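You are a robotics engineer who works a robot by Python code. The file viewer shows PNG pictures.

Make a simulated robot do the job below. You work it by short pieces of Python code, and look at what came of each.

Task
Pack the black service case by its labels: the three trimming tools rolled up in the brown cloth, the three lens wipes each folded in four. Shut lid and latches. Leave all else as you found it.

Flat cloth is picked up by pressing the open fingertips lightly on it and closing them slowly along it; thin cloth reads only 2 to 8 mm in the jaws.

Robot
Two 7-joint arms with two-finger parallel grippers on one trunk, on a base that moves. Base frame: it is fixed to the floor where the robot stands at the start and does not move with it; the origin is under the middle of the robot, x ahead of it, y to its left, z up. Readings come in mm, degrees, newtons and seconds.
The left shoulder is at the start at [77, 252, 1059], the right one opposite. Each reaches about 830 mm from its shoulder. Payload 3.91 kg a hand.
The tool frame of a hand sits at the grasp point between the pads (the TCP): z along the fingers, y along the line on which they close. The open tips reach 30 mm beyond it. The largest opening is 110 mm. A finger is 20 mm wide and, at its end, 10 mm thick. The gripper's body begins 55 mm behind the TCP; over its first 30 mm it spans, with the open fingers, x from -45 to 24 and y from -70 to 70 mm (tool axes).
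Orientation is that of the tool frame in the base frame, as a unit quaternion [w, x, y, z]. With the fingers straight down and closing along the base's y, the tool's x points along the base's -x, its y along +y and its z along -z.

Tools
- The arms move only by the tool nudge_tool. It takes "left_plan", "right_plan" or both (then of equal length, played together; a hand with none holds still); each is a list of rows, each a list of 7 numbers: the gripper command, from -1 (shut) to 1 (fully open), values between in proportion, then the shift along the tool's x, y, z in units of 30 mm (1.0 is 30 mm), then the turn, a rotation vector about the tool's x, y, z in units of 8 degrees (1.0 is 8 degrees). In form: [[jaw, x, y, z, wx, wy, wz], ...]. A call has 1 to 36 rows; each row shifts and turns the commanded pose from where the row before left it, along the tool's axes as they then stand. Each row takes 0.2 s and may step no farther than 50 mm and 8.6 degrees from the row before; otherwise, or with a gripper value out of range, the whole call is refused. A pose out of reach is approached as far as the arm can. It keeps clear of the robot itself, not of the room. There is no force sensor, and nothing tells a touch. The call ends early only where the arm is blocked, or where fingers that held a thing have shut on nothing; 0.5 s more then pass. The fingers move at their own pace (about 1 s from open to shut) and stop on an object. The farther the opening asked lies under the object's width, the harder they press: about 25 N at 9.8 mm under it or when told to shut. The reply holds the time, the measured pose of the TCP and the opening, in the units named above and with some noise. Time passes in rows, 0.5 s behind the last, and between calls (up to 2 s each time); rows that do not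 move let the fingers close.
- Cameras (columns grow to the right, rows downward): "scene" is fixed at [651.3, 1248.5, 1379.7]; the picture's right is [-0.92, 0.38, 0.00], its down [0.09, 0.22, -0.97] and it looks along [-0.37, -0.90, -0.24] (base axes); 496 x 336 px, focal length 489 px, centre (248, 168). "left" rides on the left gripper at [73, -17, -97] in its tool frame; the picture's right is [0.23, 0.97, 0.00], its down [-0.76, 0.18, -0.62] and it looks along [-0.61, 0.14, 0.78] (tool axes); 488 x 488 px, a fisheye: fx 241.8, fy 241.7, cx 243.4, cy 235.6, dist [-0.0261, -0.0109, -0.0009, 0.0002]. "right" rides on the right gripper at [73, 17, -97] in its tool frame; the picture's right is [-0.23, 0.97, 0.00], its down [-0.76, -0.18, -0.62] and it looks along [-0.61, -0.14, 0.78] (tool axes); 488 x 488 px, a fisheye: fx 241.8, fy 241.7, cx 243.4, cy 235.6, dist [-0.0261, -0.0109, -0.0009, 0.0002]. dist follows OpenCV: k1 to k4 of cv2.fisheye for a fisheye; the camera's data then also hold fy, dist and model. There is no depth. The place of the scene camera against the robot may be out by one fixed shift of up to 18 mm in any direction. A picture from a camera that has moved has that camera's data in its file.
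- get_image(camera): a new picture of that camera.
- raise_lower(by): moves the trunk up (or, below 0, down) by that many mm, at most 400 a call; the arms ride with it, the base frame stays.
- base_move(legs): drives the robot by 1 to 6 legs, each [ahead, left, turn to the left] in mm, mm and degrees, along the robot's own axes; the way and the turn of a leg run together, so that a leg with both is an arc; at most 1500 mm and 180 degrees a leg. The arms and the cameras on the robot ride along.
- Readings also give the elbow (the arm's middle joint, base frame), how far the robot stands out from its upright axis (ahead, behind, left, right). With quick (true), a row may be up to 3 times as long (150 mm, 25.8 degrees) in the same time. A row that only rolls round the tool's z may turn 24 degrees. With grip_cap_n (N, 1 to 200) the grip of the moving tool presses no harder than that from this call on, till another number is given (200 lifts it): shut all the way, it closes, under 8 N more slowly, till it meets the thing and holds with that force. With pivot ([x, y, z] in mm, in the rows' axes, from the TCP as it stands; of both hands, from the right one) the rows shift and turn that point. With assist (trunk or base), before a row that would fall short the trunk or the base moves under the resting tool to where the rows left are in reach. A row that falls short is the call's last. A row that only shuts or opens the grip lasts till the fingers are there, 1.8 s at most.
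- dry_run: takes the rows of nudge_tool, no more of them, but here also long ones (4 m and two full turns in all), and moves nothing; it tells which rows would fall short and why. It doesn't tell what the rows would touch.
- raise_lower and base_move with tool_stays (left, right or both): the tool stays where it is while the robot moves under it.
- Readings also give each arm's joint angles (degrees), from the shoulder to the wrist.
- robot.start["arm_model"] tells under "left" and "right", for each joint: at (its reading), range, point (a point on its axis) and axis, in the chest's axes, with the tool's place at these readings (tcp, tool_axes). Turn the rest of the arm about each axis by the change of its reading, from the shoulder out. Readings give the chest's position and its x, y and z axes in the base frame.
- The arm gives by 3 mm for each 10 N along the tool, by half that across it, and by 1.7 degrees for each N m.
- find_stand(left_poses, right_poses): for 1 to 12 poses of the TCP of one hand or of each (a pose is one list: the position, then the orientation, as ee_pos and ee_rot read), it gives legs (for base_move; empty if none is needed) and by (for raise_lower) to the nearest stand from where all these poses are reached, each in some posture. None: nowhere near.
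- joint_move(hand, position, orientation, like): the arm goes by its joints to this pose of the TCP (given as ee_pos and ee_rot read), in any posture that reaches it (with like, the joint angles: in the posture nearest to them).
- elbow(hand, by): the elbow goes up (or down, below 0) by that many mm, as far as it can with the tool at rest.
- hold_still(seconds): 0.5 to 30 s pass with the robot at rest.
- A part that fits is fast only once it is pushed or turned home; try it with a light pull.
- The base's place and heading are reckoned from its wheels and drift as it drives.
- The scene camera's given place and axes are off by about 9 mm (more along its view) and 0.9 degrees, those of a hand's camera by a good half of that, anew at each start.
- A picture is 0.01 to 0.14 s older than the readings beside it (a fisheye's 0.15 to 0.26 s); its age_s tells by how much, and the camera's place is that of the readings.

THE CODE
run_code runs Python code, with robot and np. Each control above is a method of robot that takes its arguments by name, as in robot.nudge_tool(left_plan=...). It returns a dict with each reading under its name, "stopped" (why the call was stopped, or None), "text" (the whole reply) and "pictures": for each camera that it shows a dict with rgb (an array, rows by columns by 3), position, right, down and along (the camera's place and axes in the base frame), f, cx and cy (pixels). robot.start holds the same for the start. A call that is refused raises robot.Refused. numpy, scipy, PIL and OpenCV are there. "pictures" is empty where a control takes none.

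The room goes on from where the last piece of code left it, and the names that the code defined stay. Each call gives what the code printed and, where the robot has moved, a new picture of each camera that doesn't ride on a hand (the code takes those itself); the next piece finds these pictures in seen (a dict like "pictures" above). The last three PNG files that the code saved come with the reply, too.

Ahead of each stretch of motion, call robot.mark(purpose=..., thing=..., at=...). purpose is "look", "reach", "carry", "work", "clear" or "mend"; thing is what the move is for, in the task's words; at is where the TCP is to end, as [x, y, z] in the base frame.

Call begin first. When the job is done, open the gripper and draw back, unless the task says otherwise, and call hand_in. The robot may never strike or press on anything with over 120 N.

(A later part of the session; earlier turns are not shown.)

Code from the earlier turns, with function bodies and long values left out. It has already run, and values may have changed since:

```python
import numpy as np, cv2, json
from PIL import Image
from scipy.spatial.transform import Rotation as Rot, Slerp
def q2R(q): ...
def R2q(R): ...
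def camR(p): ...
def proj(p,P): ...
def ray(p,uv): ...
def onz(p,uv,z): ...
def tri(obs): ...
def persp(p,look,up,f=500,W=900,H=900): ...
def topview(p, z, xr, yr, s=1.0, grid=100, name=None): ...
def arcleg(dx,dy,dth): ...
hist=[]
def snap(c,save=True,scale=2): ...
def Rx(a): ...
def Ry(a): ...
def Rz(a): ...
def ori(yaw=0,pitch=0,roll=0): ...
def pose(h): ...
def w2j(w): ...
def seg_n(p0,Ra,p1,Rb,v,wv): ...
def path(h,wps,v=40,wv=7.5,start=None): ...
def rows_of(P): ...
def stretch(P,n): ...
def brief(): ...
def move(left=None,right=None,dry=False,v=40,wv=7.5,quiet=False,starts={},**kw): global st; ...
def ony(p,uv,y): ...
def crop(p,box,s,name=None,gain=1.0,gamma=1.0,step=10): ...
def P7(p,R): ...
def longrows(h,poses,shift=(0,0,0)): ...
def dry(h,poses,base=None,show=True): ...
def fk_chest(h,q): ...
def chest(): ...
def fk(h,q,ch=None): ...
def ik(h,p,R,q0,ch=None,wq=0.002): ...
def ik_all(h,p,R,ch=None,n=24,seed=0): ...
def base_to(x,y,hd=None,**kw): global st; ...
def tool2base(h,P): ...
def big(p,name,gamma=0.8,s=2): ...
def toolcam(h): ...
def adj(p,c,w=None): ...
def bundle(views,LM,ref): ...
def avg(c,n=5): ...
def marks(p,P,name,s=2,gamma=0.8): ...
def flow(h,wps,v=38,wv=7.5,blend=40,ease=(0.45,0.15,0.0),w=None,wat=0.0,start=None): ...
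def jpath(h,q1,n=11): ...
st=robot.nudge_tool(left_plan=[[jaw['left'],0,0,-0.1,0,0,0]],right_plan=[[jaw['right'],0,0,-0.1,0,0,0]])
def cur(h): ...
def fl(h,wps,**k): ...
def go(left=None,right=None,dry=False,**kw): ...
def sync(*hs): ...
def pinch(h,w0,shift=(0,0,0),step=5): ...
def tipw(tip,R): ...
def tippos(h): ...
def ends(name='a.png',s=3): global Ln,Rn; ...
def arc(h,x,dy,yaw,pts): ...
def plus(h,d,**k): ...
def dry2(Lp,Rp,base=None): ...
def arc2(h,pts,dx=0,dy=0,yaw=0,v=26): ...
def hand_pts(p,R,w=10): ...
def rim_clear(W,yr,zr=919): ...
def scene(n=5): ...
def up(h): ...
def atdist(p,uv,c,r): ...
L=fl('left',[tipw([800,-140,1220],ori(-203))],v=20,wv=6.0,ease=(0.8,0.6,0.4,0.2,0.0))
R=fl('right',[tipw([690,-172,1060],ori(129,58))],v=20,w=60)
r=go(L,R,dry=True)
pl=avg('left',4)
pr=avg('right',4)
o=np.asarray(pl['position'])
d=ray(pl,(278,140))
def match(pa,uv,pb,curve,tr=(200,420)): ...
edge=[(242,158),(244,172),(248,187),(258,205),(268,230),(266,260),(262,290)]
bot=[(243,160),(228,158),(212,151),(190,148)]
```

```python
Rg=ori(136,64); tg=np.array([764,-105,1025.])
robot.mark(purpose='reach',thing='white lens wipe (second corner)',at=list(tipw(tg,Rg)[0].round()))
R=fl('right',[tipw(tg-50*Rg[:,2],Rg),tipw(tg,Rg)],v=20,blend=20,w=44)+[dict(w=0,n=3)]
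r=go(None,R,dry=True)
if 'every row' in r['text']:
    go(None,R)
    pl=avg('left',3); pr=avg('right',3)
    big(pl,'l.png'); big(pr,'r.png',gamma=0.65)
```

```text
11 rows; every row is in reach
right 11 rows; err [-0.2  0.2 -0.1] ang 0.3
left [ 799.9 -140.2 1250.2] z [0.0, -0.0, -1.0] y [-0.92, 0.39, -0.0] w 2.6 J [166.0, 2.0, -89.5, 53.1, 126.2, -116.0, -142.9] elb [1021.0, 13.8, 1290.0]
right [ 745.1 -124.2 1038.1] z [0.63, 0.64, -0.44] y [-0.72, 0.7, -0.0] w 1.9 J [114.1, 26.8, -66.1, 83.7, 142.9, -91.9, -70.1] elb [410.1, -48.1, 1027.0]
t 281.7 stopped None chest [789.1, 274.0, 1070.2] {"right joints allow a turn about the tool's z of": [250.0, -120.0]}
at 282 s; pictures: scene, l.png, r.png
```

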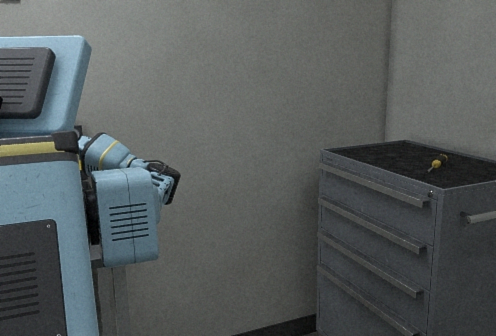

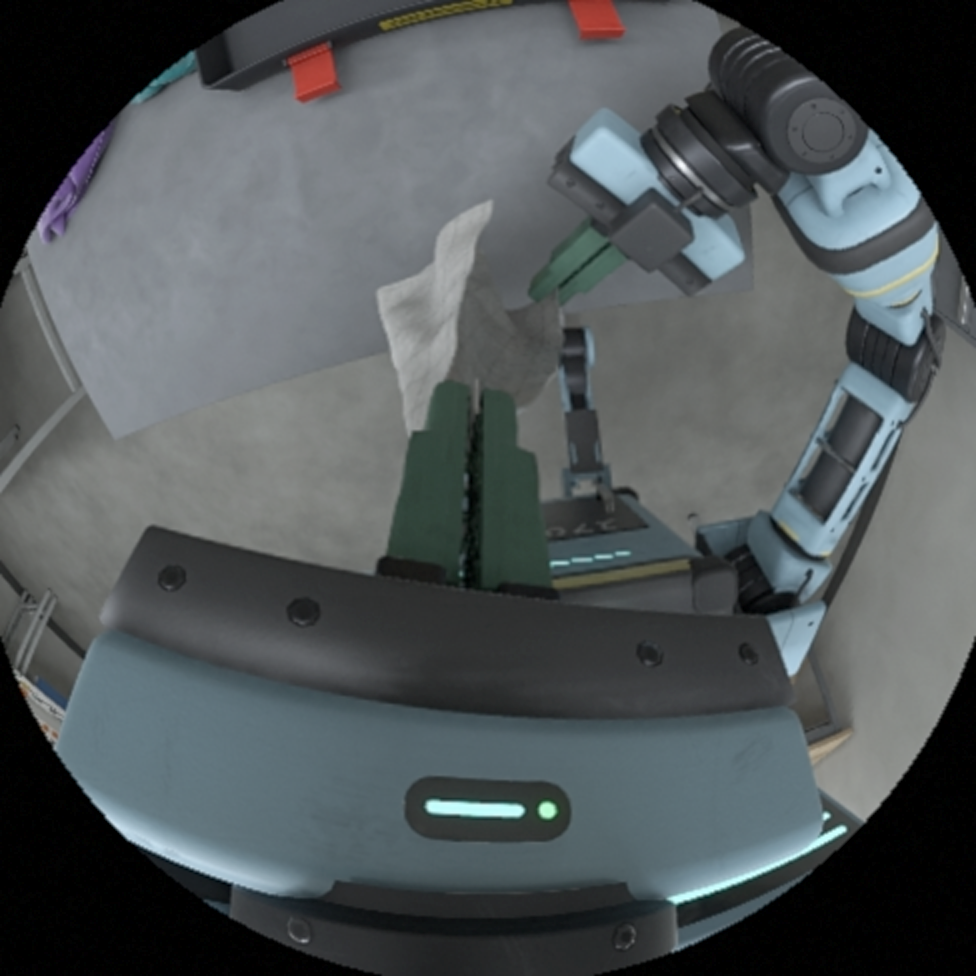

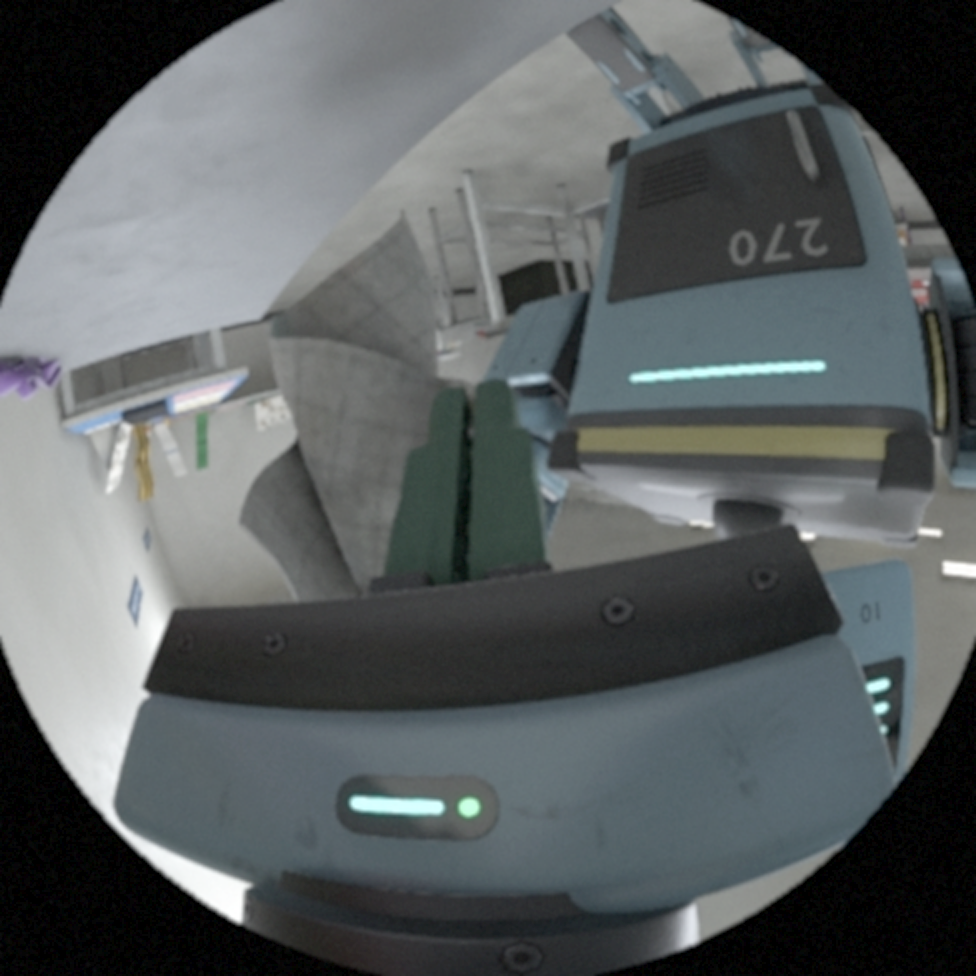

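```python
ims=[]
for k in range(len(hist)-1,max(len(hist)-40,0),-1):
    c,p=hist[k]
    uv=proj(p,np.array([[700,-15,848.],[800,-15,848]]))
    print(k,c,np.round(p['position']),uv.round(0).tolist())
```

```text
132 right [ 649. -197. 1015.] [[324.0, -1.0], [251.0, 39.0]]
131 left [ 780. -216. 1346.] [[296.0, 161.0], [251.0, 167.0]]
130 right [ 564. -248. 1065.] [[309.0, 35.0], [264.0, 68.0]]
129 left [ 780. -216. 1346.] [[296.0, 161.0], [251.0, 167.0]]
128 right [ 564. -248. 1065.] [[309.0, 35.0], [264.0, 68.0]]
127 left [ 780. -216. 1346.] [[296.0, 161.0], [251.0, 167.0]]
126 right [ 505. -145.  977.] [[380.0, 71.0], [356.0, 109.0]]
125 left [ 906. -166. 1346.] [[154.0, 152.0], [160.0, 109.0]]
124 right [ 505. -145.  977.] [[380.0, 71.0], [356.0, 109.0]]
123 left [ 906. -166. 1346.] [[154.0, 152.0], [160.0, 109.0]]
122 right [ 530. -118. 1117.] [[366.0, 180.0], [371.0, 235.0]]
121 left [ 973. -168. 1011.] [[31.0, 243.0], [29.0, 182.0]]
120 left [869. -78. 975.] [[29.0, 180.0], [84.0, 80.0]]
119 left [ 864.  -90. 1006.] [[48.0, 164.0], [103.0, 71.0]]
118 right [ 530. -117. 1117.] [[365.0, 180.0], [371.0, 235.0]]
117 left [ 852. -197.  977.] [[193.0, 328.0], [117.0, 278.0]]
116 right [ 530. -118. 1117.] [[365.0, 180.0], [371.0, 235.0]]
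115 left [ 862. -167. 1041.] [[161.0, 264.0], [117.0, 195.0]]
114 right [ 751. -120. 1012.] [[143.0, -20.0], [287.0, -46.0]]
113 left [ 998. -124. 1091.] [[150.0, 276.0], [141.0, 227.0]]
112 right [ 776.   91. 1070.] [[190.0, 185.0], [285.0, 168.0]]
111 left [ 797. -359. 1137.] [[246.0, 290.0], [194.0, 280.0]]
110 right [ 770.  -18. 1226.] [[171.0, 5.0], [243.0, -10.0]]
109 left [ 797. -359. 1137.] [[246.0, 290.0], [194.0, 280.0]]
108 right [ 770.  -18. 1226.] [[171.0, 4.0], [243.0, -10.0]]
107 left [ 797. -359. 1137.] [[246.0, 290.0], [194.0, 280.0]]
106 right [ 767.   -5. 1096.] [[160.0, 39.0], [265.0, 22.0]]
105 left [ 773. -287. 1117.] [[243.0, 269.0], [182.0, 256.0]]
104 right [ 767.   -5. 1032.] [[139.0, 49.0], [277.0, 24.0]]
103 left [ 773. -287. 1053.] [[243.0, 301.0], [173.0, 288.0]]
102 right [ 767.   -4. 1007.] [[128.0, 56.0], [286.0, 27.0]]
101 left [ 773. -287. 1028.] [[243.0, 315.0], [170.0, 302.0]]
100 right [767.  -4. 954.] [[89.0, 79.0], [310.0, 35.0]]
99 left [ 773. -287.  976.] [[243.0, 350.0], [162.0, 336.0]]
98 right [767.  -4. 954.] [[89.0, 79.0], [310.0, 35.0]]
97 right [767.  -4. 954.] [[88.0, 82.0], [308.0, 36.0]]
96 right [777.   3. 975.] [[100.0, 92.0], [280.0, 41.0]]
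95 left [ 773. -287.  976.] [[243.0, 350.0], [162.0, 337.0]]
94 right [777.   3. 975.] [[100.0, 93.0], [280.0, 42.0]]
at 282 s; pictures: none, as the robot has not moved
```

```python
a=topview(hist[112][1],848,(600,900),(-70,30),3,20)
b=topview(hist[125][1],848,(600,900),(-70,30),3,20)
c=topview(hist[122][1],848,(600,900),(-70,30),3,20)
d=topview(hist[97][1],848,(600,900),(-70,30),3,20)
Image.fromarray((255*(np.vstack([a,b,c,d])/255.)**0.7).astype(np.uint8)).save('t.png')
```

```text
at 282 s; pictures: t.png
```

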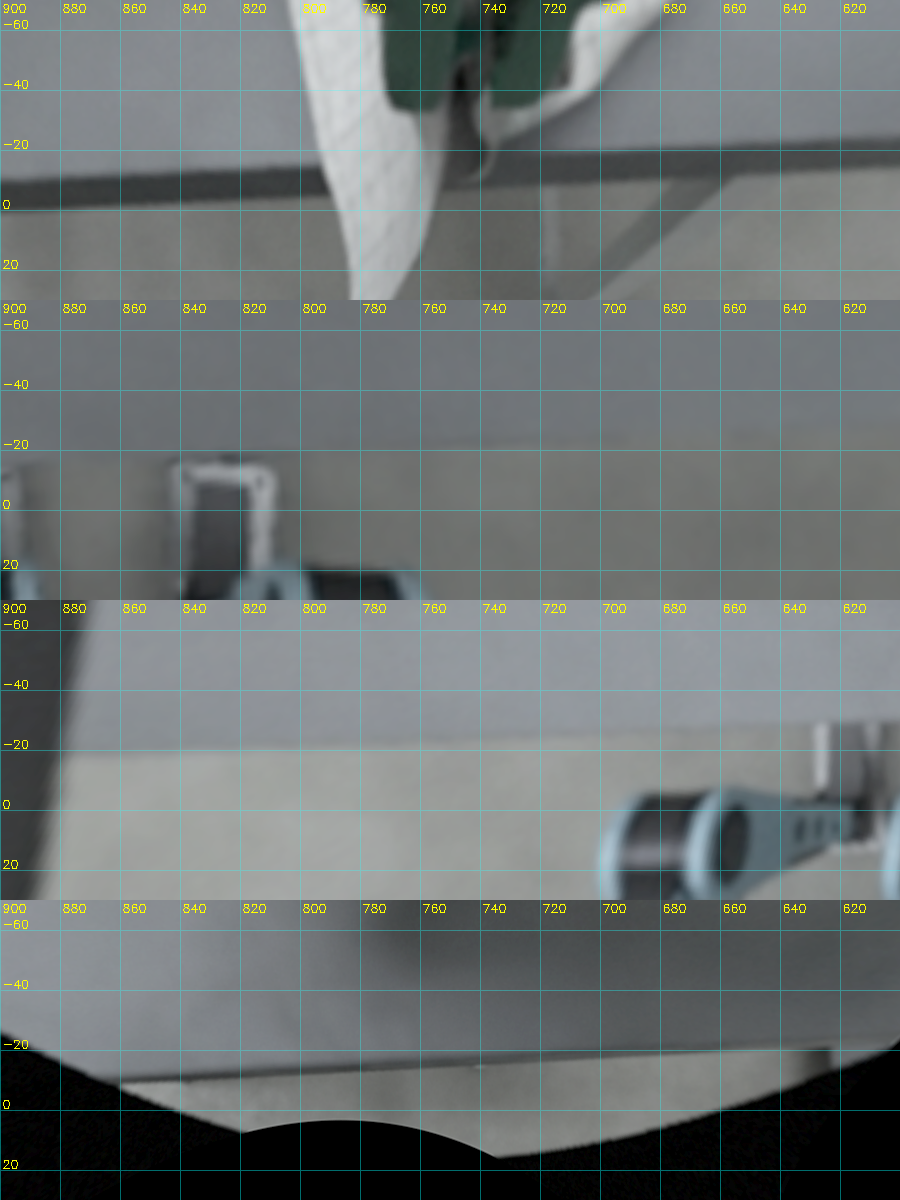

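```python
robot.mark(purpose='mend',thing='white lens wipe (spread it between both hands)',at=[940,-105,1140])
L=fl('left',[tipw([860,-185,1185],ori(-190)),tipw([950,-210,1105],ori(-177.3))],v=20)
R=fl('right',[tipw([790,-70,1060],ori(80,30)),tipw([940,5,1115],ori(2.7,0))],v=22,wv=7.5)
# keep the hands no farther apart than the edge is long
n=max(len(L),len(R)); 
def tips(W,n): 
    P=np.array([w['p']+30*w['R'][:,2] for w in W]); return np.array([np.interp(np.linspace(0,len(P)-1,n),np.arange(len(P)),P[:,k]) for k in range(3)]).T
print(np.linalg.norm(tips(L,n)-tips(R,n),axis=1).round(0))
r=go(L,R,dry=True)
def pair(pts,yR=5,D=215,dzL=-10,yaw=2.7):
    out={'left':[],'right':[]}; u=Rz(yaw)
    for x,h,t in pts:
        base=np.array([790,yR-7,848+h])+u@np.array([x-790,0,0])
        out['right'].append(tipw(base,u@Ry(t)@ori(0)))
        out['left'].append(tipw(base+u@np.array([0,-D,0])+[0,0,dzL*min(1,h/150)],u@Ry(t)@ori(-180)))
    return out
P=pair([(940,250,0),(860,205,-12),(692,125,-15),(760,85,15),(828,10,36)])
dry2(P['left'],P['right'])
```

```text
[195. 191. 188. 186. 184. 182. 181. 180. 179. 178. 177. 177. 178. 181.
 185. 191. 197. 204. 211. 214. 215. 215.]
22 rows; right hand would fall short: row 14, 15, 16, 17, 18, 19, 20 (row 14: the arm would meet the robot's body; short by 5.0 mm and 2.0 degrees; the last pose is in reach with the trunk moved by 150.0 mm; with assist the robot looks for a place from which the rows are in reach)
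None left hand would fall short: row 3 (row 3: the arm would meet the robot's body; short by 63.0 mm and 1.0 degrees; another posture of the arm reaches the last pose; with assist the robot looks for a place from which the rows are in reach)
right hand would fall short: row 1, 2, 5 (row 1: the arm would meet the robot's body; short by 60.0 mm and 34.0 degrees; the last pose is in reach with the trunk moved by 100.0 mm; with assist the robot looks for a place from which the rows are in reach)
at 282 s; pictures: scene
```

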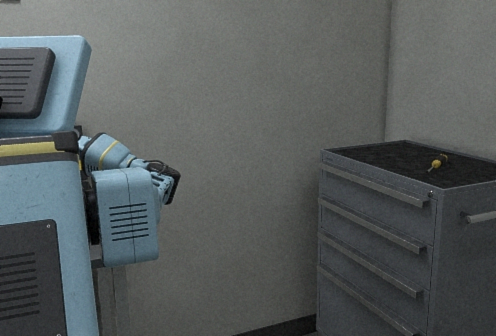

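```python
import re
def dryb(Lp,Rp,base,show=True):
    bx,by,bh=st['robot x, y, heading']; hd=base[2] if len(base)>2 else bh
    Q=Rz(bh-hd); T=lambda p,R:(Q@(np.array(p,float)-[base[0],base[1],0])+[bx,by,0],Q@R)
    kw={}
    if Lp: kw['left_plan']=longrows('left',[T(*a) for a in Lp])
    if Rp: kw['right_plan']=longrows('right',[T(*a) for a in Rp])
    t=robot.dry_run(**kw)['text']
    if show: print(base,' | '.join(re.sub(r'; (the last|another|no clear|with assist).*','',s) for s in t.split('\n')))
    return t
P=pair([(800,255,0),(880,245,0),(830,200,-5),(700,125,0),(765,85,15),(830,10,32)])
for b in [(791,335),(830,335),(830,370),(860,350,-105),(900,340,-110),(950,320,-120),(1000,300,-125)]:
    dryb(P['left'],P['right'],b)
def pv(p,R):
    q=Rot.from_matrix(R).as_quat(); return [float(v) for v in list(p)+[q[3],q[0],q[1],q[2]]]
print(robot.find_stand(left_poses=[pv(*a) for a in P['left'][1:]],right_poses=[pv(*a) for a in P['right'][1:]]))
```

```text
(791, 335) right hand would fall short: row 1, 2, 3, 6 (row 1: the arm would meet the robot's body; short by 14.0 mm and 11.0 degrees
(830, 335) left hand would fall short: row 4 (row 4: the arm would meet the robot's body; short by 43.0 mm and 1.0 degrees | right hand would fall short: row 2, 3 (row 2: the arm would meet the robot's body; short by 81.0 mm and 2.0 degrees
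(830, 370) left hand would fall short: row 4 (row 4: the arm would meet the robot's body; short by 83.0 mm and 3.0 degrees | right hand would fall short: row 2 (row 2: the arm would meet the robot's body; short by 24.0 mm and 0.0 degrees
(860, 350, -105) right hand would fall short: row 1, 2, 3, 6 (row 1: the arm would meet the robot's body; short by 10.0 mm and 8.0 degrees
(900, 340, -110) right hand would fall short: row 1, 2, 3, 6 (row 1: the arm would meet the robot's body; short by 7.0 mm and 6.0 degrees
(950, 320, -120) right hand would fall short: row 1, 2, 3, 6 (row 1: the arm would meet the robot's body; short by 10.0 mm and 7.0 degrees
(1000, 300, -125) right hand would fall short: row 2, 3, 6 (row 2: the arm would meet the robot's body; short by 81.0 mm and 0.0 degrees
{'stopped': None, 'text': 'legs: [[0.0, 75.0, 0.0], [0.0, 0.0, -15.0]]\nby: 100.0', 'legs': [[0.0, 75.0, 0.0], [0.0, 0.0, -15.0]], 'by': 100.0, 'pictures': {}}
at 282 s; pictures: scene
```

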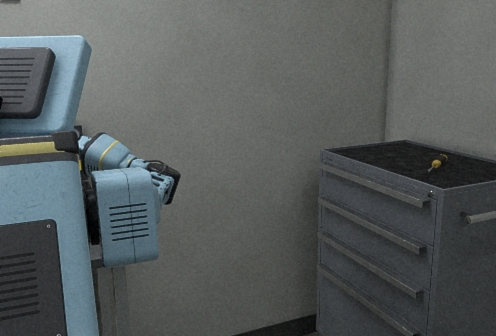

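```python
def fs(Lp,Rp):
    r=robot.find_stand(left_poses=[pv(*a) for a in Lp],right_poses=[pv(*a) for a in Rp]); print(r['text'].replace('\n',' ')); return r
CL=[tipw([840,-5,848],Rx(-50)@ori(-87))]; CR=[tipw([740,-10,848],Rx(-50)@ori(93))]
fs(P['left'][1:]+CL,P['right'][1:]+CR)
fs(CL,CR)
BL=[tipw([705,-400,1160],ori(-88)),tipw([705,-545,975],Rx(-12)@ori(-88)),tipw([705,-430,862],Rx(-20)@ori(-88))]
BR=[tipw([605,-404,1160],ori(92)),tipw([605,-549,975],Rx(-12)@ori(92)),tipw([605,-434,862],Rx(-20)@ori(92))]
fs(BL,BR)
for b in [(680,190),(655,200),(655,230)]: dryb(BL,BR,b)
# single-hand limits of the near/far pair from here
for pit in (0,-10):
  for x in (800,840,880):
    for z in (1090,975):
        print(pit,x,z,end=' '); dryb(None,[tipw([740,-10,1050],ori(2,pit)),tipw([x,0,z],ori(2,pit))],(791,335))
```

```text
legs: [[0.0, 75.0, 0.0], [0.0, 0.0, -15.0]] by: 100.0
legs: [] by: 100.0
legs: [[675.0, -525.0, 0.0], [0.0, 0.0, 60.0]] by: 100.0
(680, 190) left hand would fall short: row 1, 2 (row 1: the arm would meet the robot's body; short by 5.0 mm and 4.0 degrees | right hand would fall short: row 2 (row 2: the arm would meet the robot's body; short by 71.0 mm and 3.0 degrees
(655, 200) left hand would fall short: row 2 (row 2: the arm would meet the robot's body; short by 161.0 mm and 8.0 degrees | right hand would fall short: row 1, 2 (row 1: joint 6 at its end (1 is at the shoulder); short by 10.0 mm and 4.0 degrees
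(655, 230) left hand would fall short: row 1, 2, 3 (row 1: the arm would meet the robot's body; short by 53.0 mm and 36.0 degrees | right hand would fall short: row 1, 2, 3 (row 1: joint 6 at its end (1 is at the shoulder); short by 38.0 mm and 13.0 degrees
0 800 1090 (791, 335) right hand would fall short: row 2 (row 2: the arm would meet the robot's body; short by 18.0 mm and 0.0 degrees
0 800 975 (791, 335) every row is in reach
0 840 1090 (791, 335) right hand would fall short: row 2 (row 2: the arm would meet the robot's body; short by 45.0 mm and 0.0 degrees
0 840 975 (791, 335) every row is in reach
0 880 1090 (791, 335) right hand would fall short: row 2 (row 2: the arm would meet the robot's body; short by 78.0 mm and 0.0 degrees
0 880 975 (791, 335) every row is in reach
-10 800 1090 (791, 335) right hand would fall short: row 2 (row 2: the arm would meet the robot's body; short by 3.0 mm and 0.0 degrees
-10 800 975 (791, 335) every row is in reach
-10 840 1090 (791, 335) right hand would fall short: row 2 (row 2: the arm would meet the robot's body; short by 30.0 mm and 0.0 degrees
-10 840 975 (791, 335) every row is in reach
-10 880 1090 (791, 335) right hand would fall short: row 2 (row 2: the arm would meet the robot's body; short by 59.0 mm and 0.0 degrees
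-10 880 975 (791, 335) every row is in reach
at 282 s; pictures: scene
```

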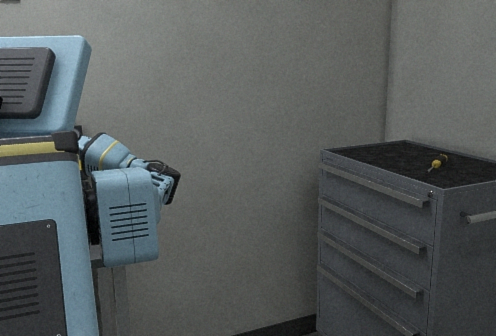

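```python
def side(pts,xc=790,D=215,dzL=-10,yaw=2.5,y0=-100):
    out={'left':[],'right':[]}; u=Rz(yaw)
    for y,h,t in pts:
        c=np.array([xc,y0,848+h])+u@np.array([0,y-y0,0])
        out['right'].append(tipw(c+u@np.array([-D/2,0,0]),u@Rx(t)@ori(90)))
        out['left'].append(tipw(c+u@np.array([D/2,0,0])+[0,0,dzL*min(1,h/150)],u@Rx(t)@ori(-90)))
    return out
P=side([(5,240,0),(5,208,0),(-120,190,8),(-258,125,8),(-200,85,-15),(-122,10,-36)])
t=dryb(P['left'],P['right'],(791.5,334.5))
robot.mark(purpose='mend',thing='white lens wipe (spread it between both hands)',at=[790,5,1110])
L=fl('left',[tipw([850,-90,1175],ori(-150)),P['left'][0]],v=20)
R=fl('right',[tipw([725,-70,1060],ori(112,32)),P['right'][0]],v=18)
n=max(len(L),len(R)); print(np.linalg.norm(tips(L,n)-tips(R,n),axis=1).round(0))
r=go(L,R,dry=True)
if 'every row' in r['text'] and 'every row' in t:
    go(L,R); robot.hold_still(seconds=1.0)
    pl=avg('left',3); pr=avg('right',3); big(pl,'l.png'); big(pr,'r.png')
```

```text
(791.5, 334.5) left hand would fall short: row 1, 2 (row 1: the arm would meet the robot's body; short by 96.0 mm and 49.0 degrees
[192. 185. 180. 175. 172. 170. 169. 169. 170. 173. 178. 184. 193. 202.
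 210. 214. 215. 215.]
18 rows; left hand would fall short: row 14, 15 (row 14: the arm would meet the robot's body; short by 13.0 mm and 6.0 degrees; the last pose is in reach with the trunk moved by 50.0 mm; with assist the robot looks for a place from which the rows are in reach)
at 282 s; pictures: scene
```

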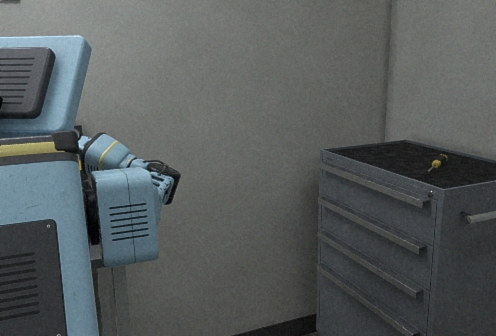

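```python
P=side([(0,240,15),(0,208,15),(-120,190,12),(-258,125,6),(-200,85,-15),(-122,10,-36)])
t=dryb([tipw([850,-90,1175],ori(-150))]+P['left'],P['right'][:1]+P['right'],(791.5,334.5))
L=fl('left',[tipw([850,-95,1175],ori(-150)),P['left'][0]],v=20)
R=fl('right',[tipw([725,-75,1060],ori(112,32)),P['right'][0]],v=18)
r=go(L,R,dry=True)
if 'every row' in r['text'] and 'every row' in t:
    go(L,R); robot.hold_still(seconds=1.0)
    pl=avg('left',3); pr=avg('right',3); big(pl,'l.png'); big(pr,'r.png')
```

```text
(791.5, 334.5) every row is in reach
18 rows; every row is in reach
left 18 rows; err [-0.4 -0.2  0. ] ang 0.3
right 18 rows; err [ 0.7  0.5 -0.4] ang 0.3
left [ 893.    -3.4 1107. ] z [-0.02, 0.26, -0.97] y [0.04, -0.96, -0.26] w 2.6 J [155.0, 32.1, -85.1, 111.1, 139.6, -100.2, -1.3] elb [1190.8, 5.1, 1222.2]
right [ 679.3  -12.  1116.6] z [-0.01, 0.26, -0.97] y [-0.04, 0.96, 0.26] w 1.9 J [152.1, 30.7, -81.2, 107.9, 138.0, -105.2, -5.8] elb [391.0, -0.0, 1212.9]
t 285.5 stopped None chest [789.1, 273.9, 1070.1] {"left joints allow a turn about the tool's z of": [180.0, -60.0], "right joints allow a turn about the tool's z of": [190.0, -170.0]}
at 288 s; pictures: scene, l.png, r.png
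```

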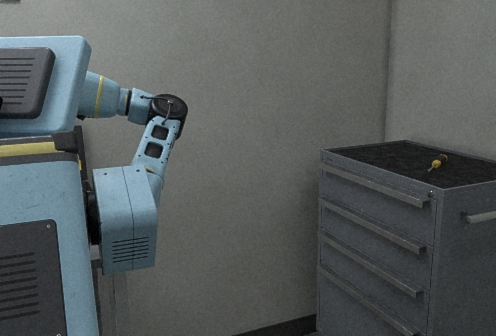

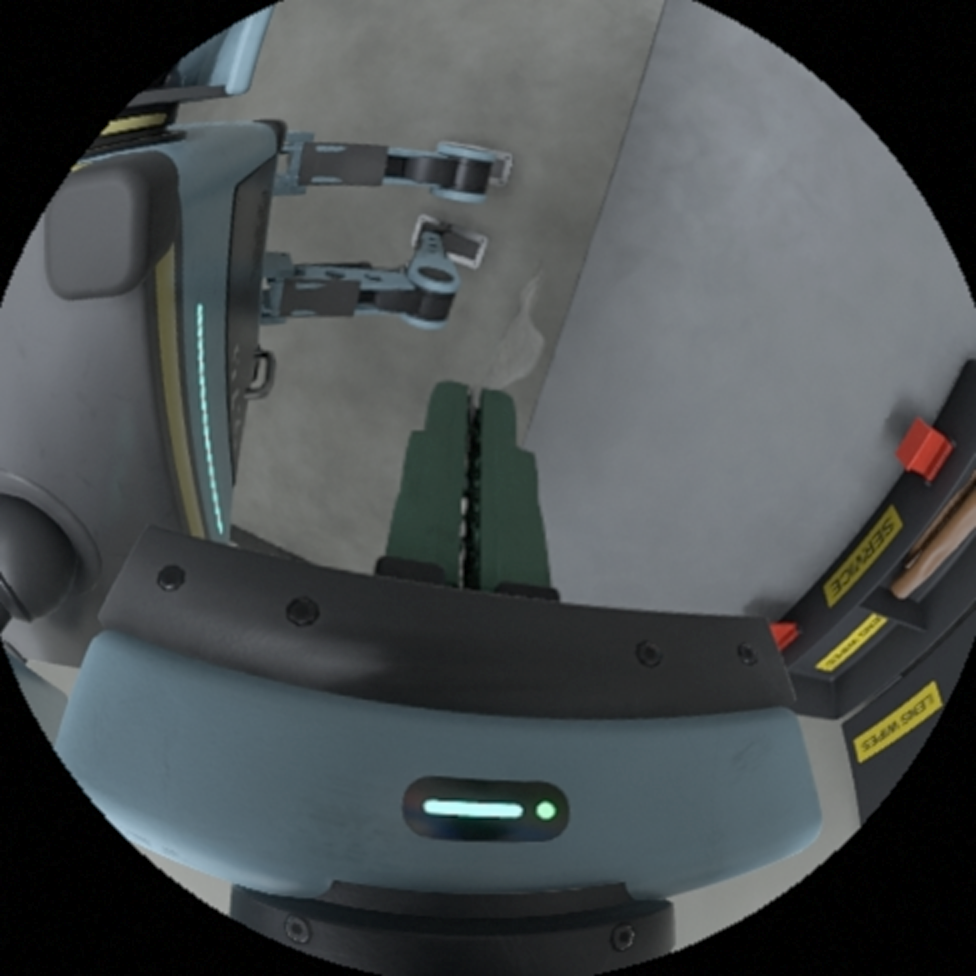

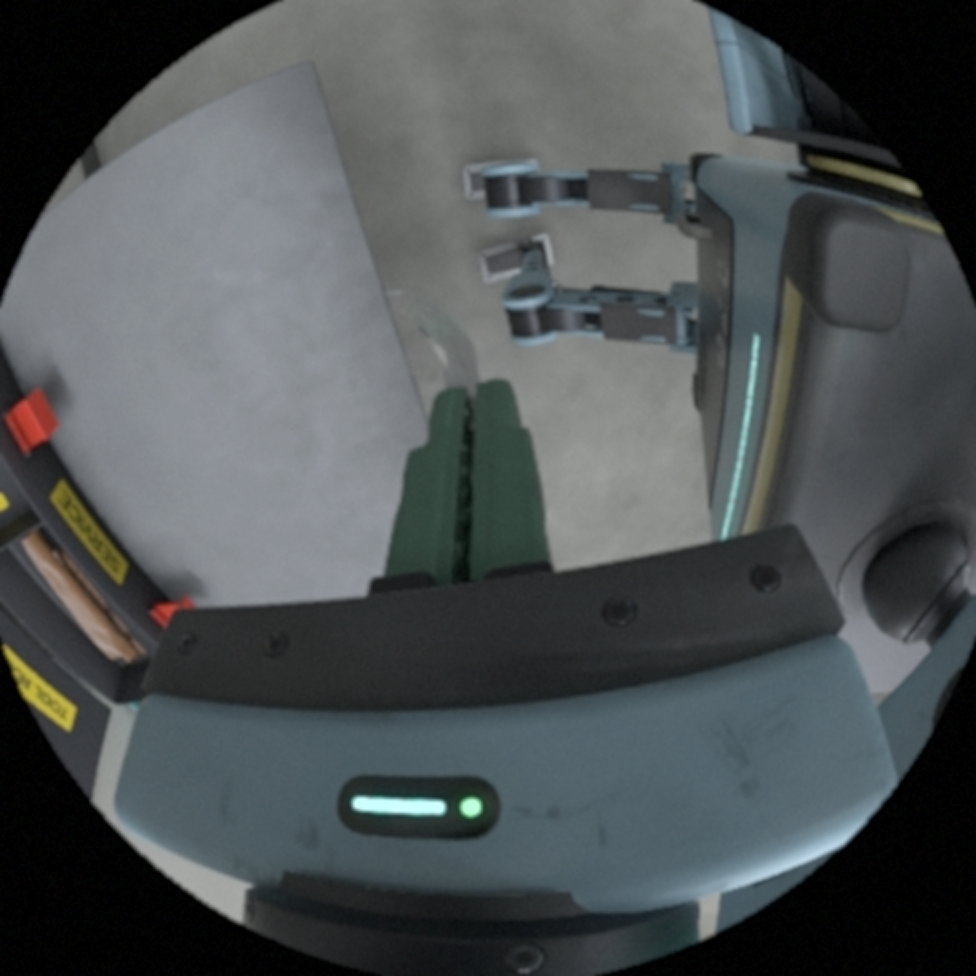

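```python
robot.mark(purpose='work',thing='white lens wipe (first fold: lay the lower half)',at=[797,-258,1003])
P=side([(-5,210,15),(-120,190,12),(-258,122,6)])
L=fl('left',P['left'],v=24,blend=30); R=fl('right',P['right'],v=24,blend=30)
r=go(L,R,dry=True)
if 'every row' in r['text']:
    go(L,R)
    pl=avg('left'); pr=avg('right'); big(pl,'l.png'); big(pr,'r.png')
```

```text
15 rows; every row is in reach
left 15 rows; err [-2.6  0.8 -0.8] ang 0.5
right 15 rows; err [0.8 0.8 0.1] ang 0.4
left [ 901.8 -255.5  990.9] z [-0.01, 0.11, -0.99] y [0.04, -0.99, -0.11] w 2.6 J [138.0, 19.1, -95.2, 68.9, 109.0, -98.7, -36.8] elb [1119.9, -58.0, 1144.9]
right [ 690.4 -264.9  999.9] z [-0.0, 0.11, -0.99] y [-0.04, 0.99, 0.11] w 1.9 J [136.5, 13.7, -91.6, 61.5, 105.9, -102.6, -43.6] elb [485.1, -62.1, 1140.0]
t 290.9 stopped None chest [789.2, 274.0, 1070.6] {"left joints allow a turn about the tool's z of": [130.0, -230.0], "right joints allow a turn about the tool's z of": [220.0, -130.0]}
at 291 s; pictures: scene, l.png, r.png
```

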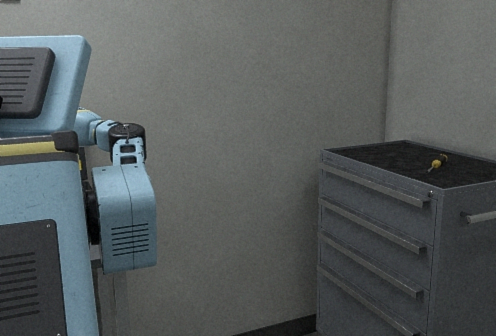

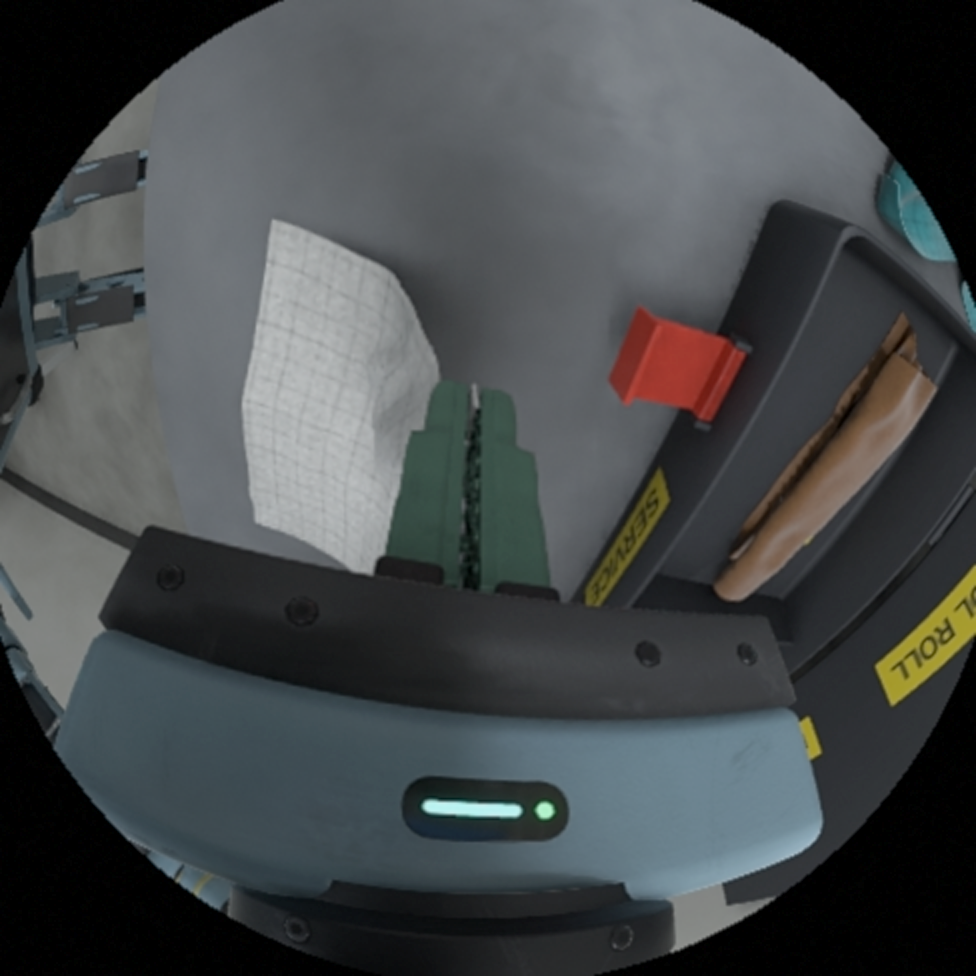

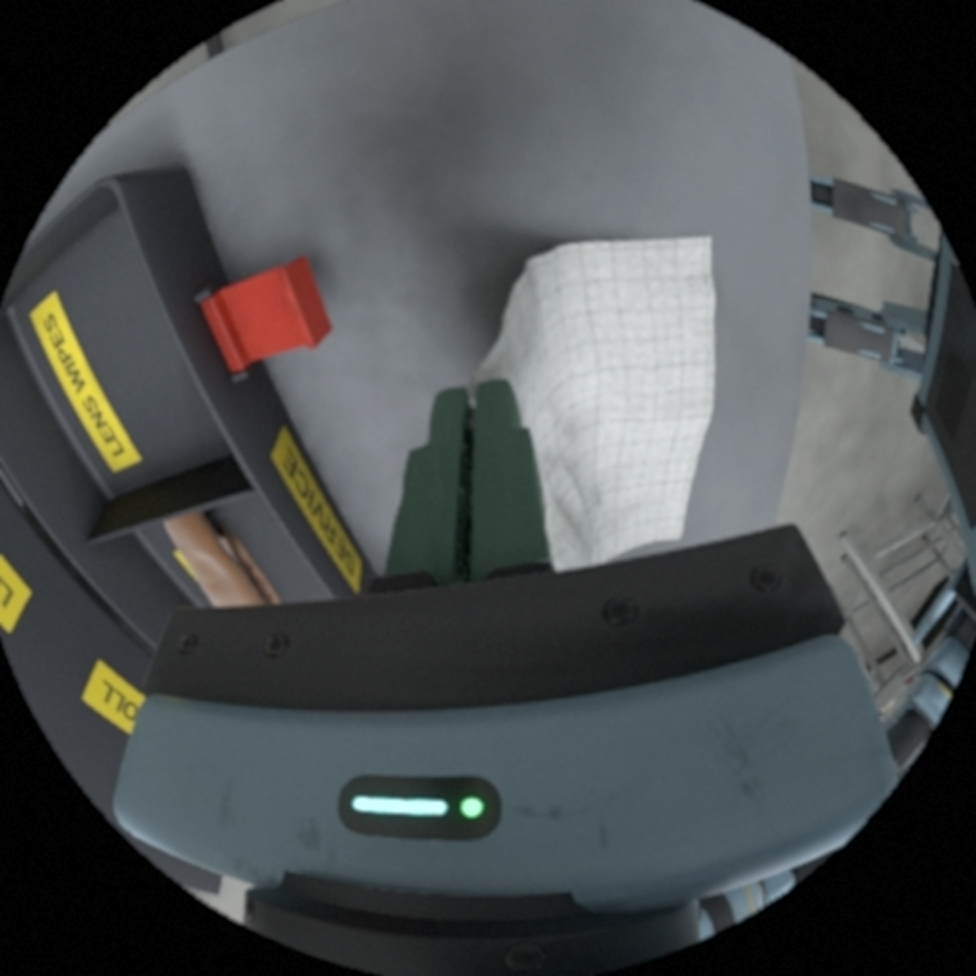

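```python
cL=onz(pl,(136.3,109.7),850); cR=onz(pr,(355.3,118.3),850)
print(cL.round(1),cR.round(1),np.linalg.norm(cL-cR))
print(tri([(pl,(136.3,109.7)),(pr,(341,270))]),tri([(pl,(127.3,260.3)),(pr,(355.3,118.3))]))
a=topview(pl,850,(640,960),(-290,-60),3,20); b=topview(pr,850,(640,960),(-290,-60),3,20)
Image.fromarray(a).save('t.png'); Image.fromarray(b).save('u.png')
print(tippos('left'),tippos('right'))
```

```text
[ 919.3 -121.6  850. ] [ 672.8 -113.1  850. ] 246.63130560641645
(array([ 918.8, -120.3,  848.1]), [0.3, 0.3]) (array([ 674.1, -109. ,  844.8]), [0.8, 0.8])
[ 901.4 -252.3  961.1] [ 690.3 -261.5  970.1]
at 291 s; pictures: t.png, u.png
```

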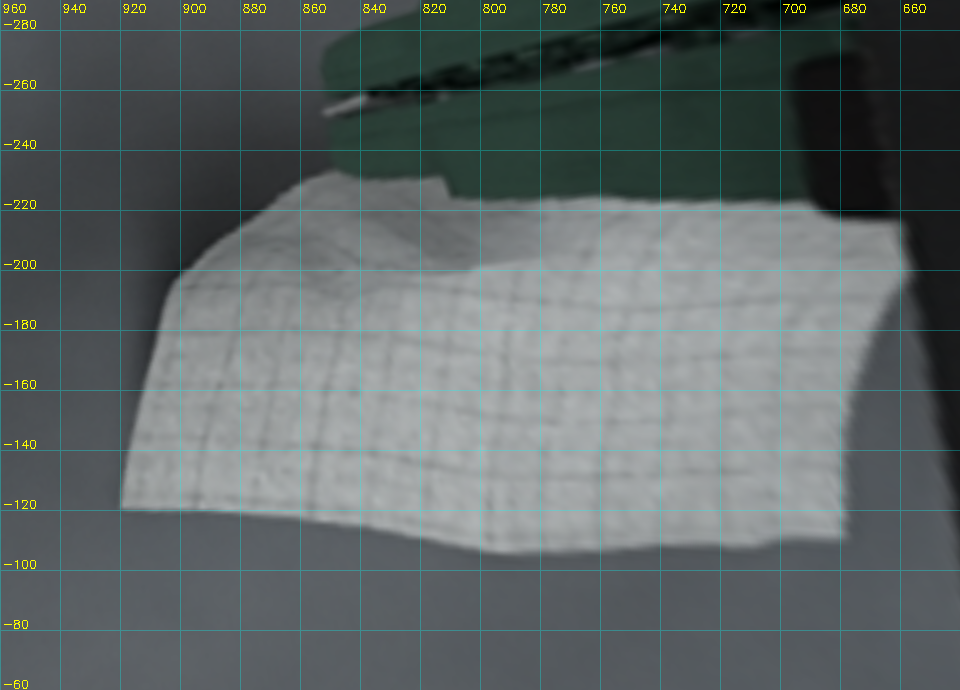

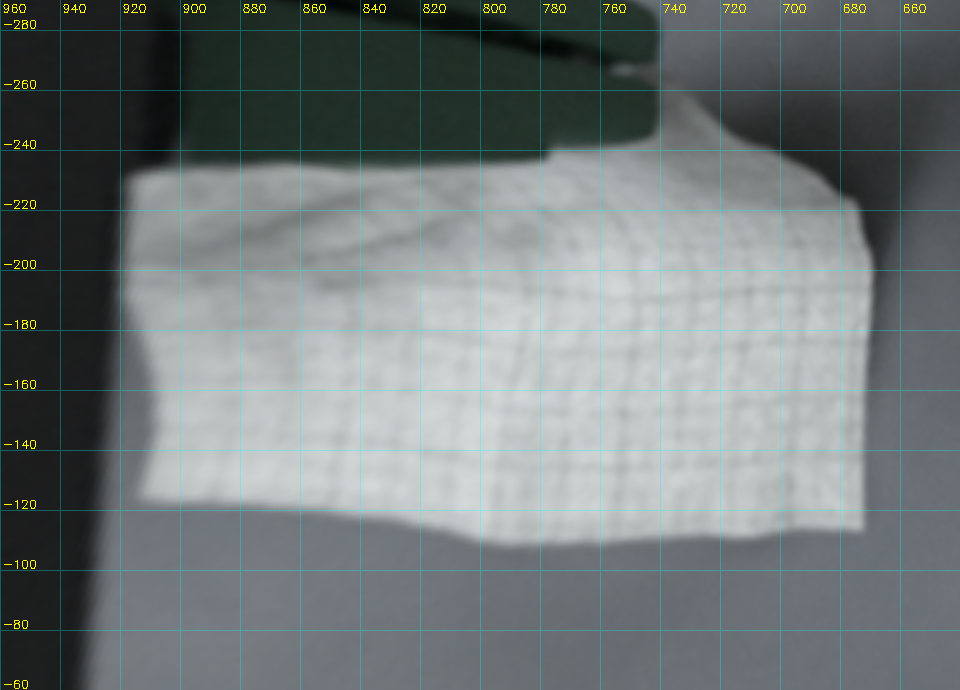

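```python
robot.mark(purpose='work',thing='white lens wipe (first fold: bring the upper half over)',at=[795,-140,895])
def T(x,y,h,t,yaw): return tipw([x,y,848+h],Rx(t)@ori(yaw))
L=fl('left',[T(900,-215,85,-15,-91),T(899,-163,26,-34,-91)],v=20,blend=30)
R=fl('right',[T(690,-205,94,-15,89),T(689,-142,28,-34,89)],v=20,blend=30)
r=go(L,R,dry=True)
if 'every row' in r['text']:
    go(L,R)
    pl=avg('left'); pr=avg('right'); big(pl,'l.png'); big(pr,'r.png')
```

```text
12 rows; every row is in reach
left 12 rows; err [-0.3  0.3 -0.3] ang 0.5
right 12 rows; err [ 0.3  0.9 -0.4] ang 0.3
left [ 898.7 -145.9  898.6] z [-0.01, -0.56, -0.83] y [-0.02, -0.83, 0.56] w 2.6 J [138.8, 33.4, -107.6, 129.7, 60.8, -79.2, 10.6] elb [1199.2, -30.1, 1133.0]
right [ 689.3 -124.3  900.5] z [0.01, -0.56, -0.83] y [0.02, 0.83, -0.56] w 1.9 J [136.2, 31.3, -104.0, 132.2, 60.5, -83.8, 15.2] elb [387.0, -33.2, 1124.1]
t 293.7 stopped None chest [789.1, 273.9, 1069.9] {"left joints allow a turn about the tool's z of": [200.0, -190.0], "right joints allow a turn about the tool's z of": [180.0, -200.0]}
at 294 s; pictures: scene, l.png, r.png
```

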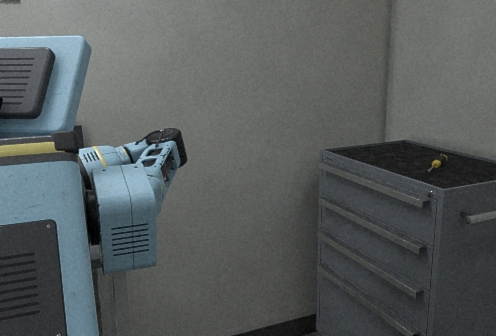

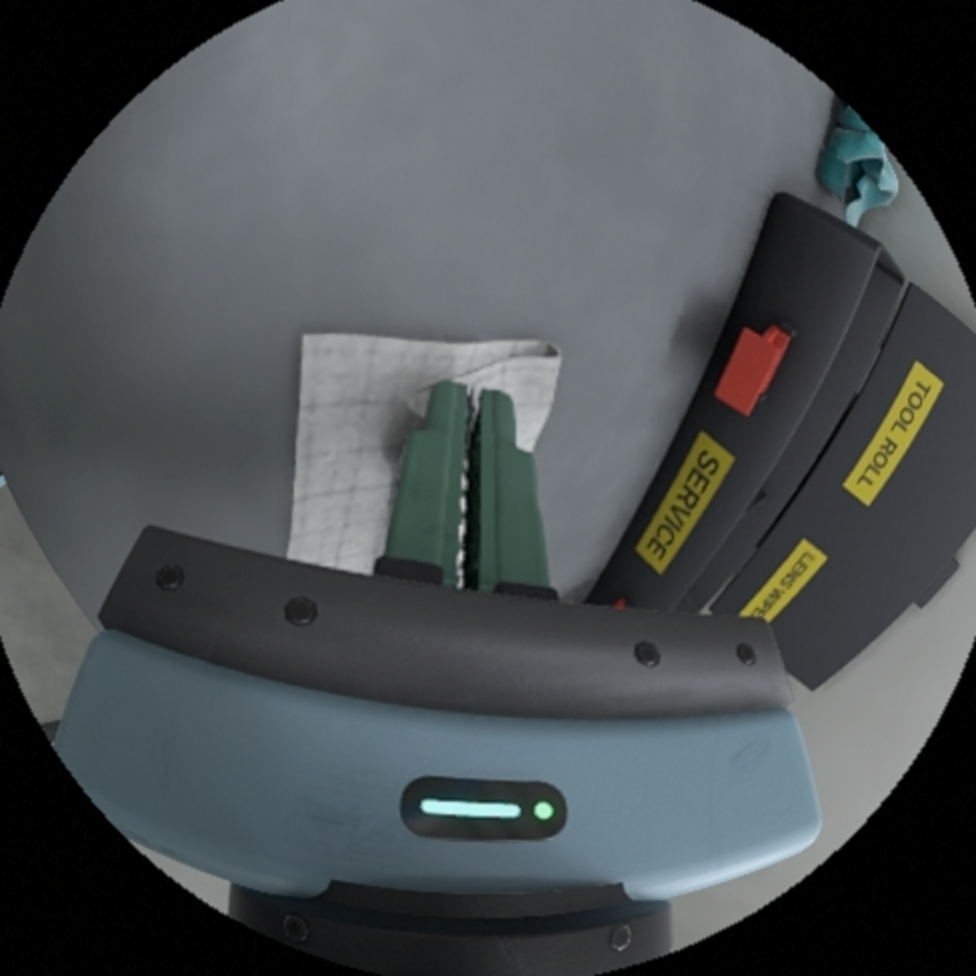

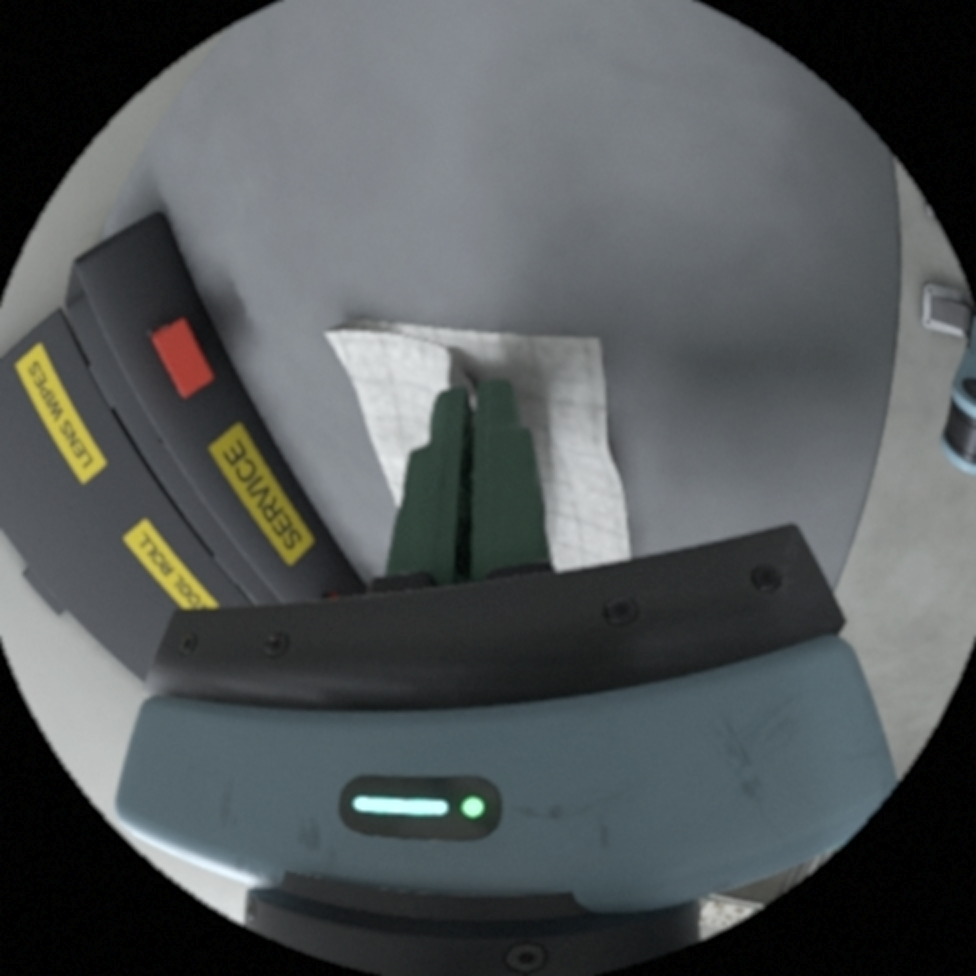

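```python
print('L corner',onz(pl,(151.5,167.3),850).round(1),'spine',onz(pl,(280,175),855).round(1))
print('R corner',onz(pr,(299.5,169.3),850).round(1),'spine',onz(pr,(163,166),856).round(1))
crop(pl,(140,150,300,290),6,'c.png',gamma=1.3,gain=1.3); crop(pr,(150,140,330,290),5,'d.png',gamma=1.3,gain=1.15)
print(tippos('left'),tippos('right'))
```

```text
L corner [ 918.3 -118.2  850. ] spine [ 906.2 -216.3  855. ]
R corner [ 675.8 -111.2  850. ] spine [ 673.  -237.3  856. ]
[ 898.5 -162.7  873.7] [ 689.5 -141.1  875.6]
at 294 s; pictures: c.png, d.png
```

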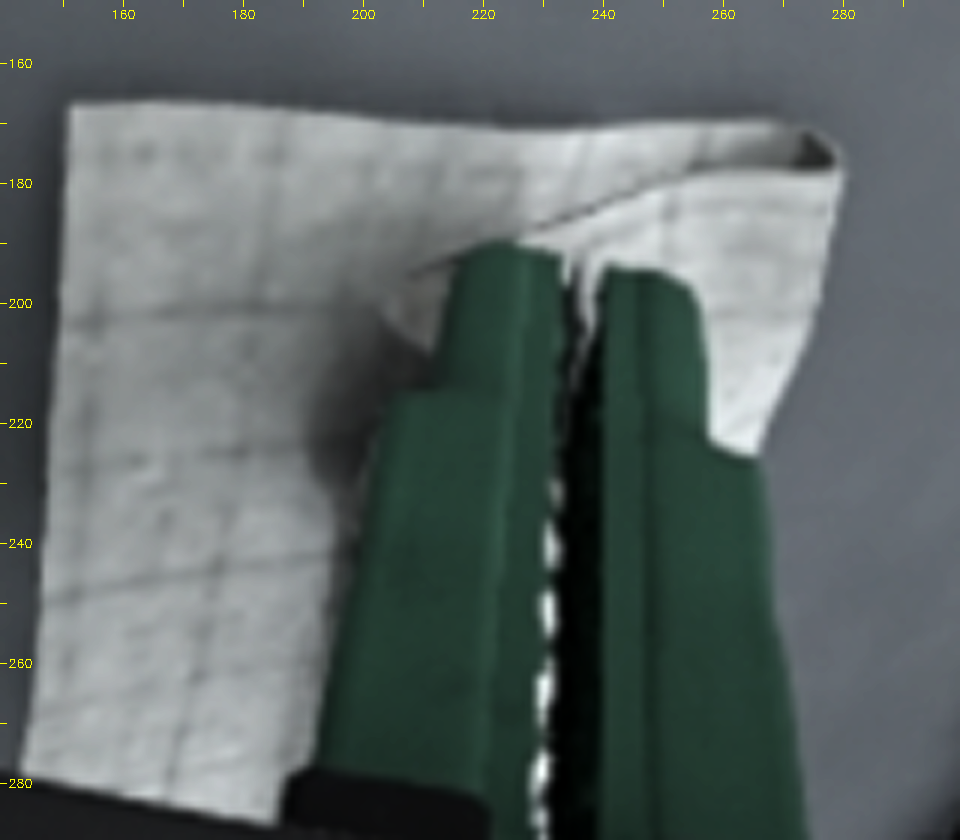

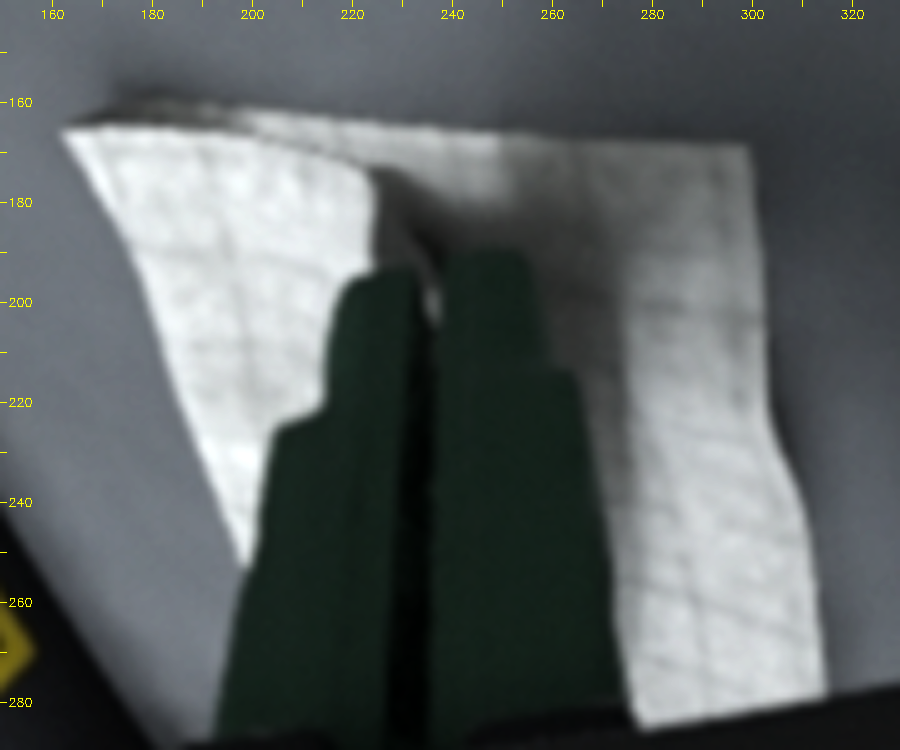

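```python
pl=avg('left',12)
im=crop(pl,(190,160,290,240),10,None,gamma=1.0,gain=1.0).astype(float)
im=np.clip((im-40)*1.7,0,255).astype(np.uint8); Image.fromarray(im).save('c.png')
for uv in [(203,199),(206,195),(224,189),(250,179),(277,177),(212,208)]: print(uv,[onz(pl,uv,z).round(0).tolist() for z in (852,860,868)])
print(pl['position'])
```

```text
(203, 199) [[892.0, -154.0, 852.0], [897.0, -149.0, 860.0], [903.0, -145.0, 868.0]]
(206, 195) [[895.0, -156.0, 852.0], [900.0, -151.0, 860.0], [905.0, -146.0, 868.0]]
(224, 189) [[897.0, -169.0, 852.0], [903.0, -164.0, 860.0], [908.0, -158.0, 868.0]]
(250, 179) [[903.0, -190.0, 852.0], [908.0, -183.0, 860.0], [913.0, -176.0, 868.0]]
(277, 177) [[903.0, -217.0, 852.0], [908.0, -208.0, 860.0], [913.0, -199.0, 868.0]]
(212, 208) [[883.0, -162.0, 852.0], [889.0, -157.0, 860.0], [895.0, -152.0, 868.0]]
[976.7 -84.6 972.3]
at 294 s; pictures: c.png
```

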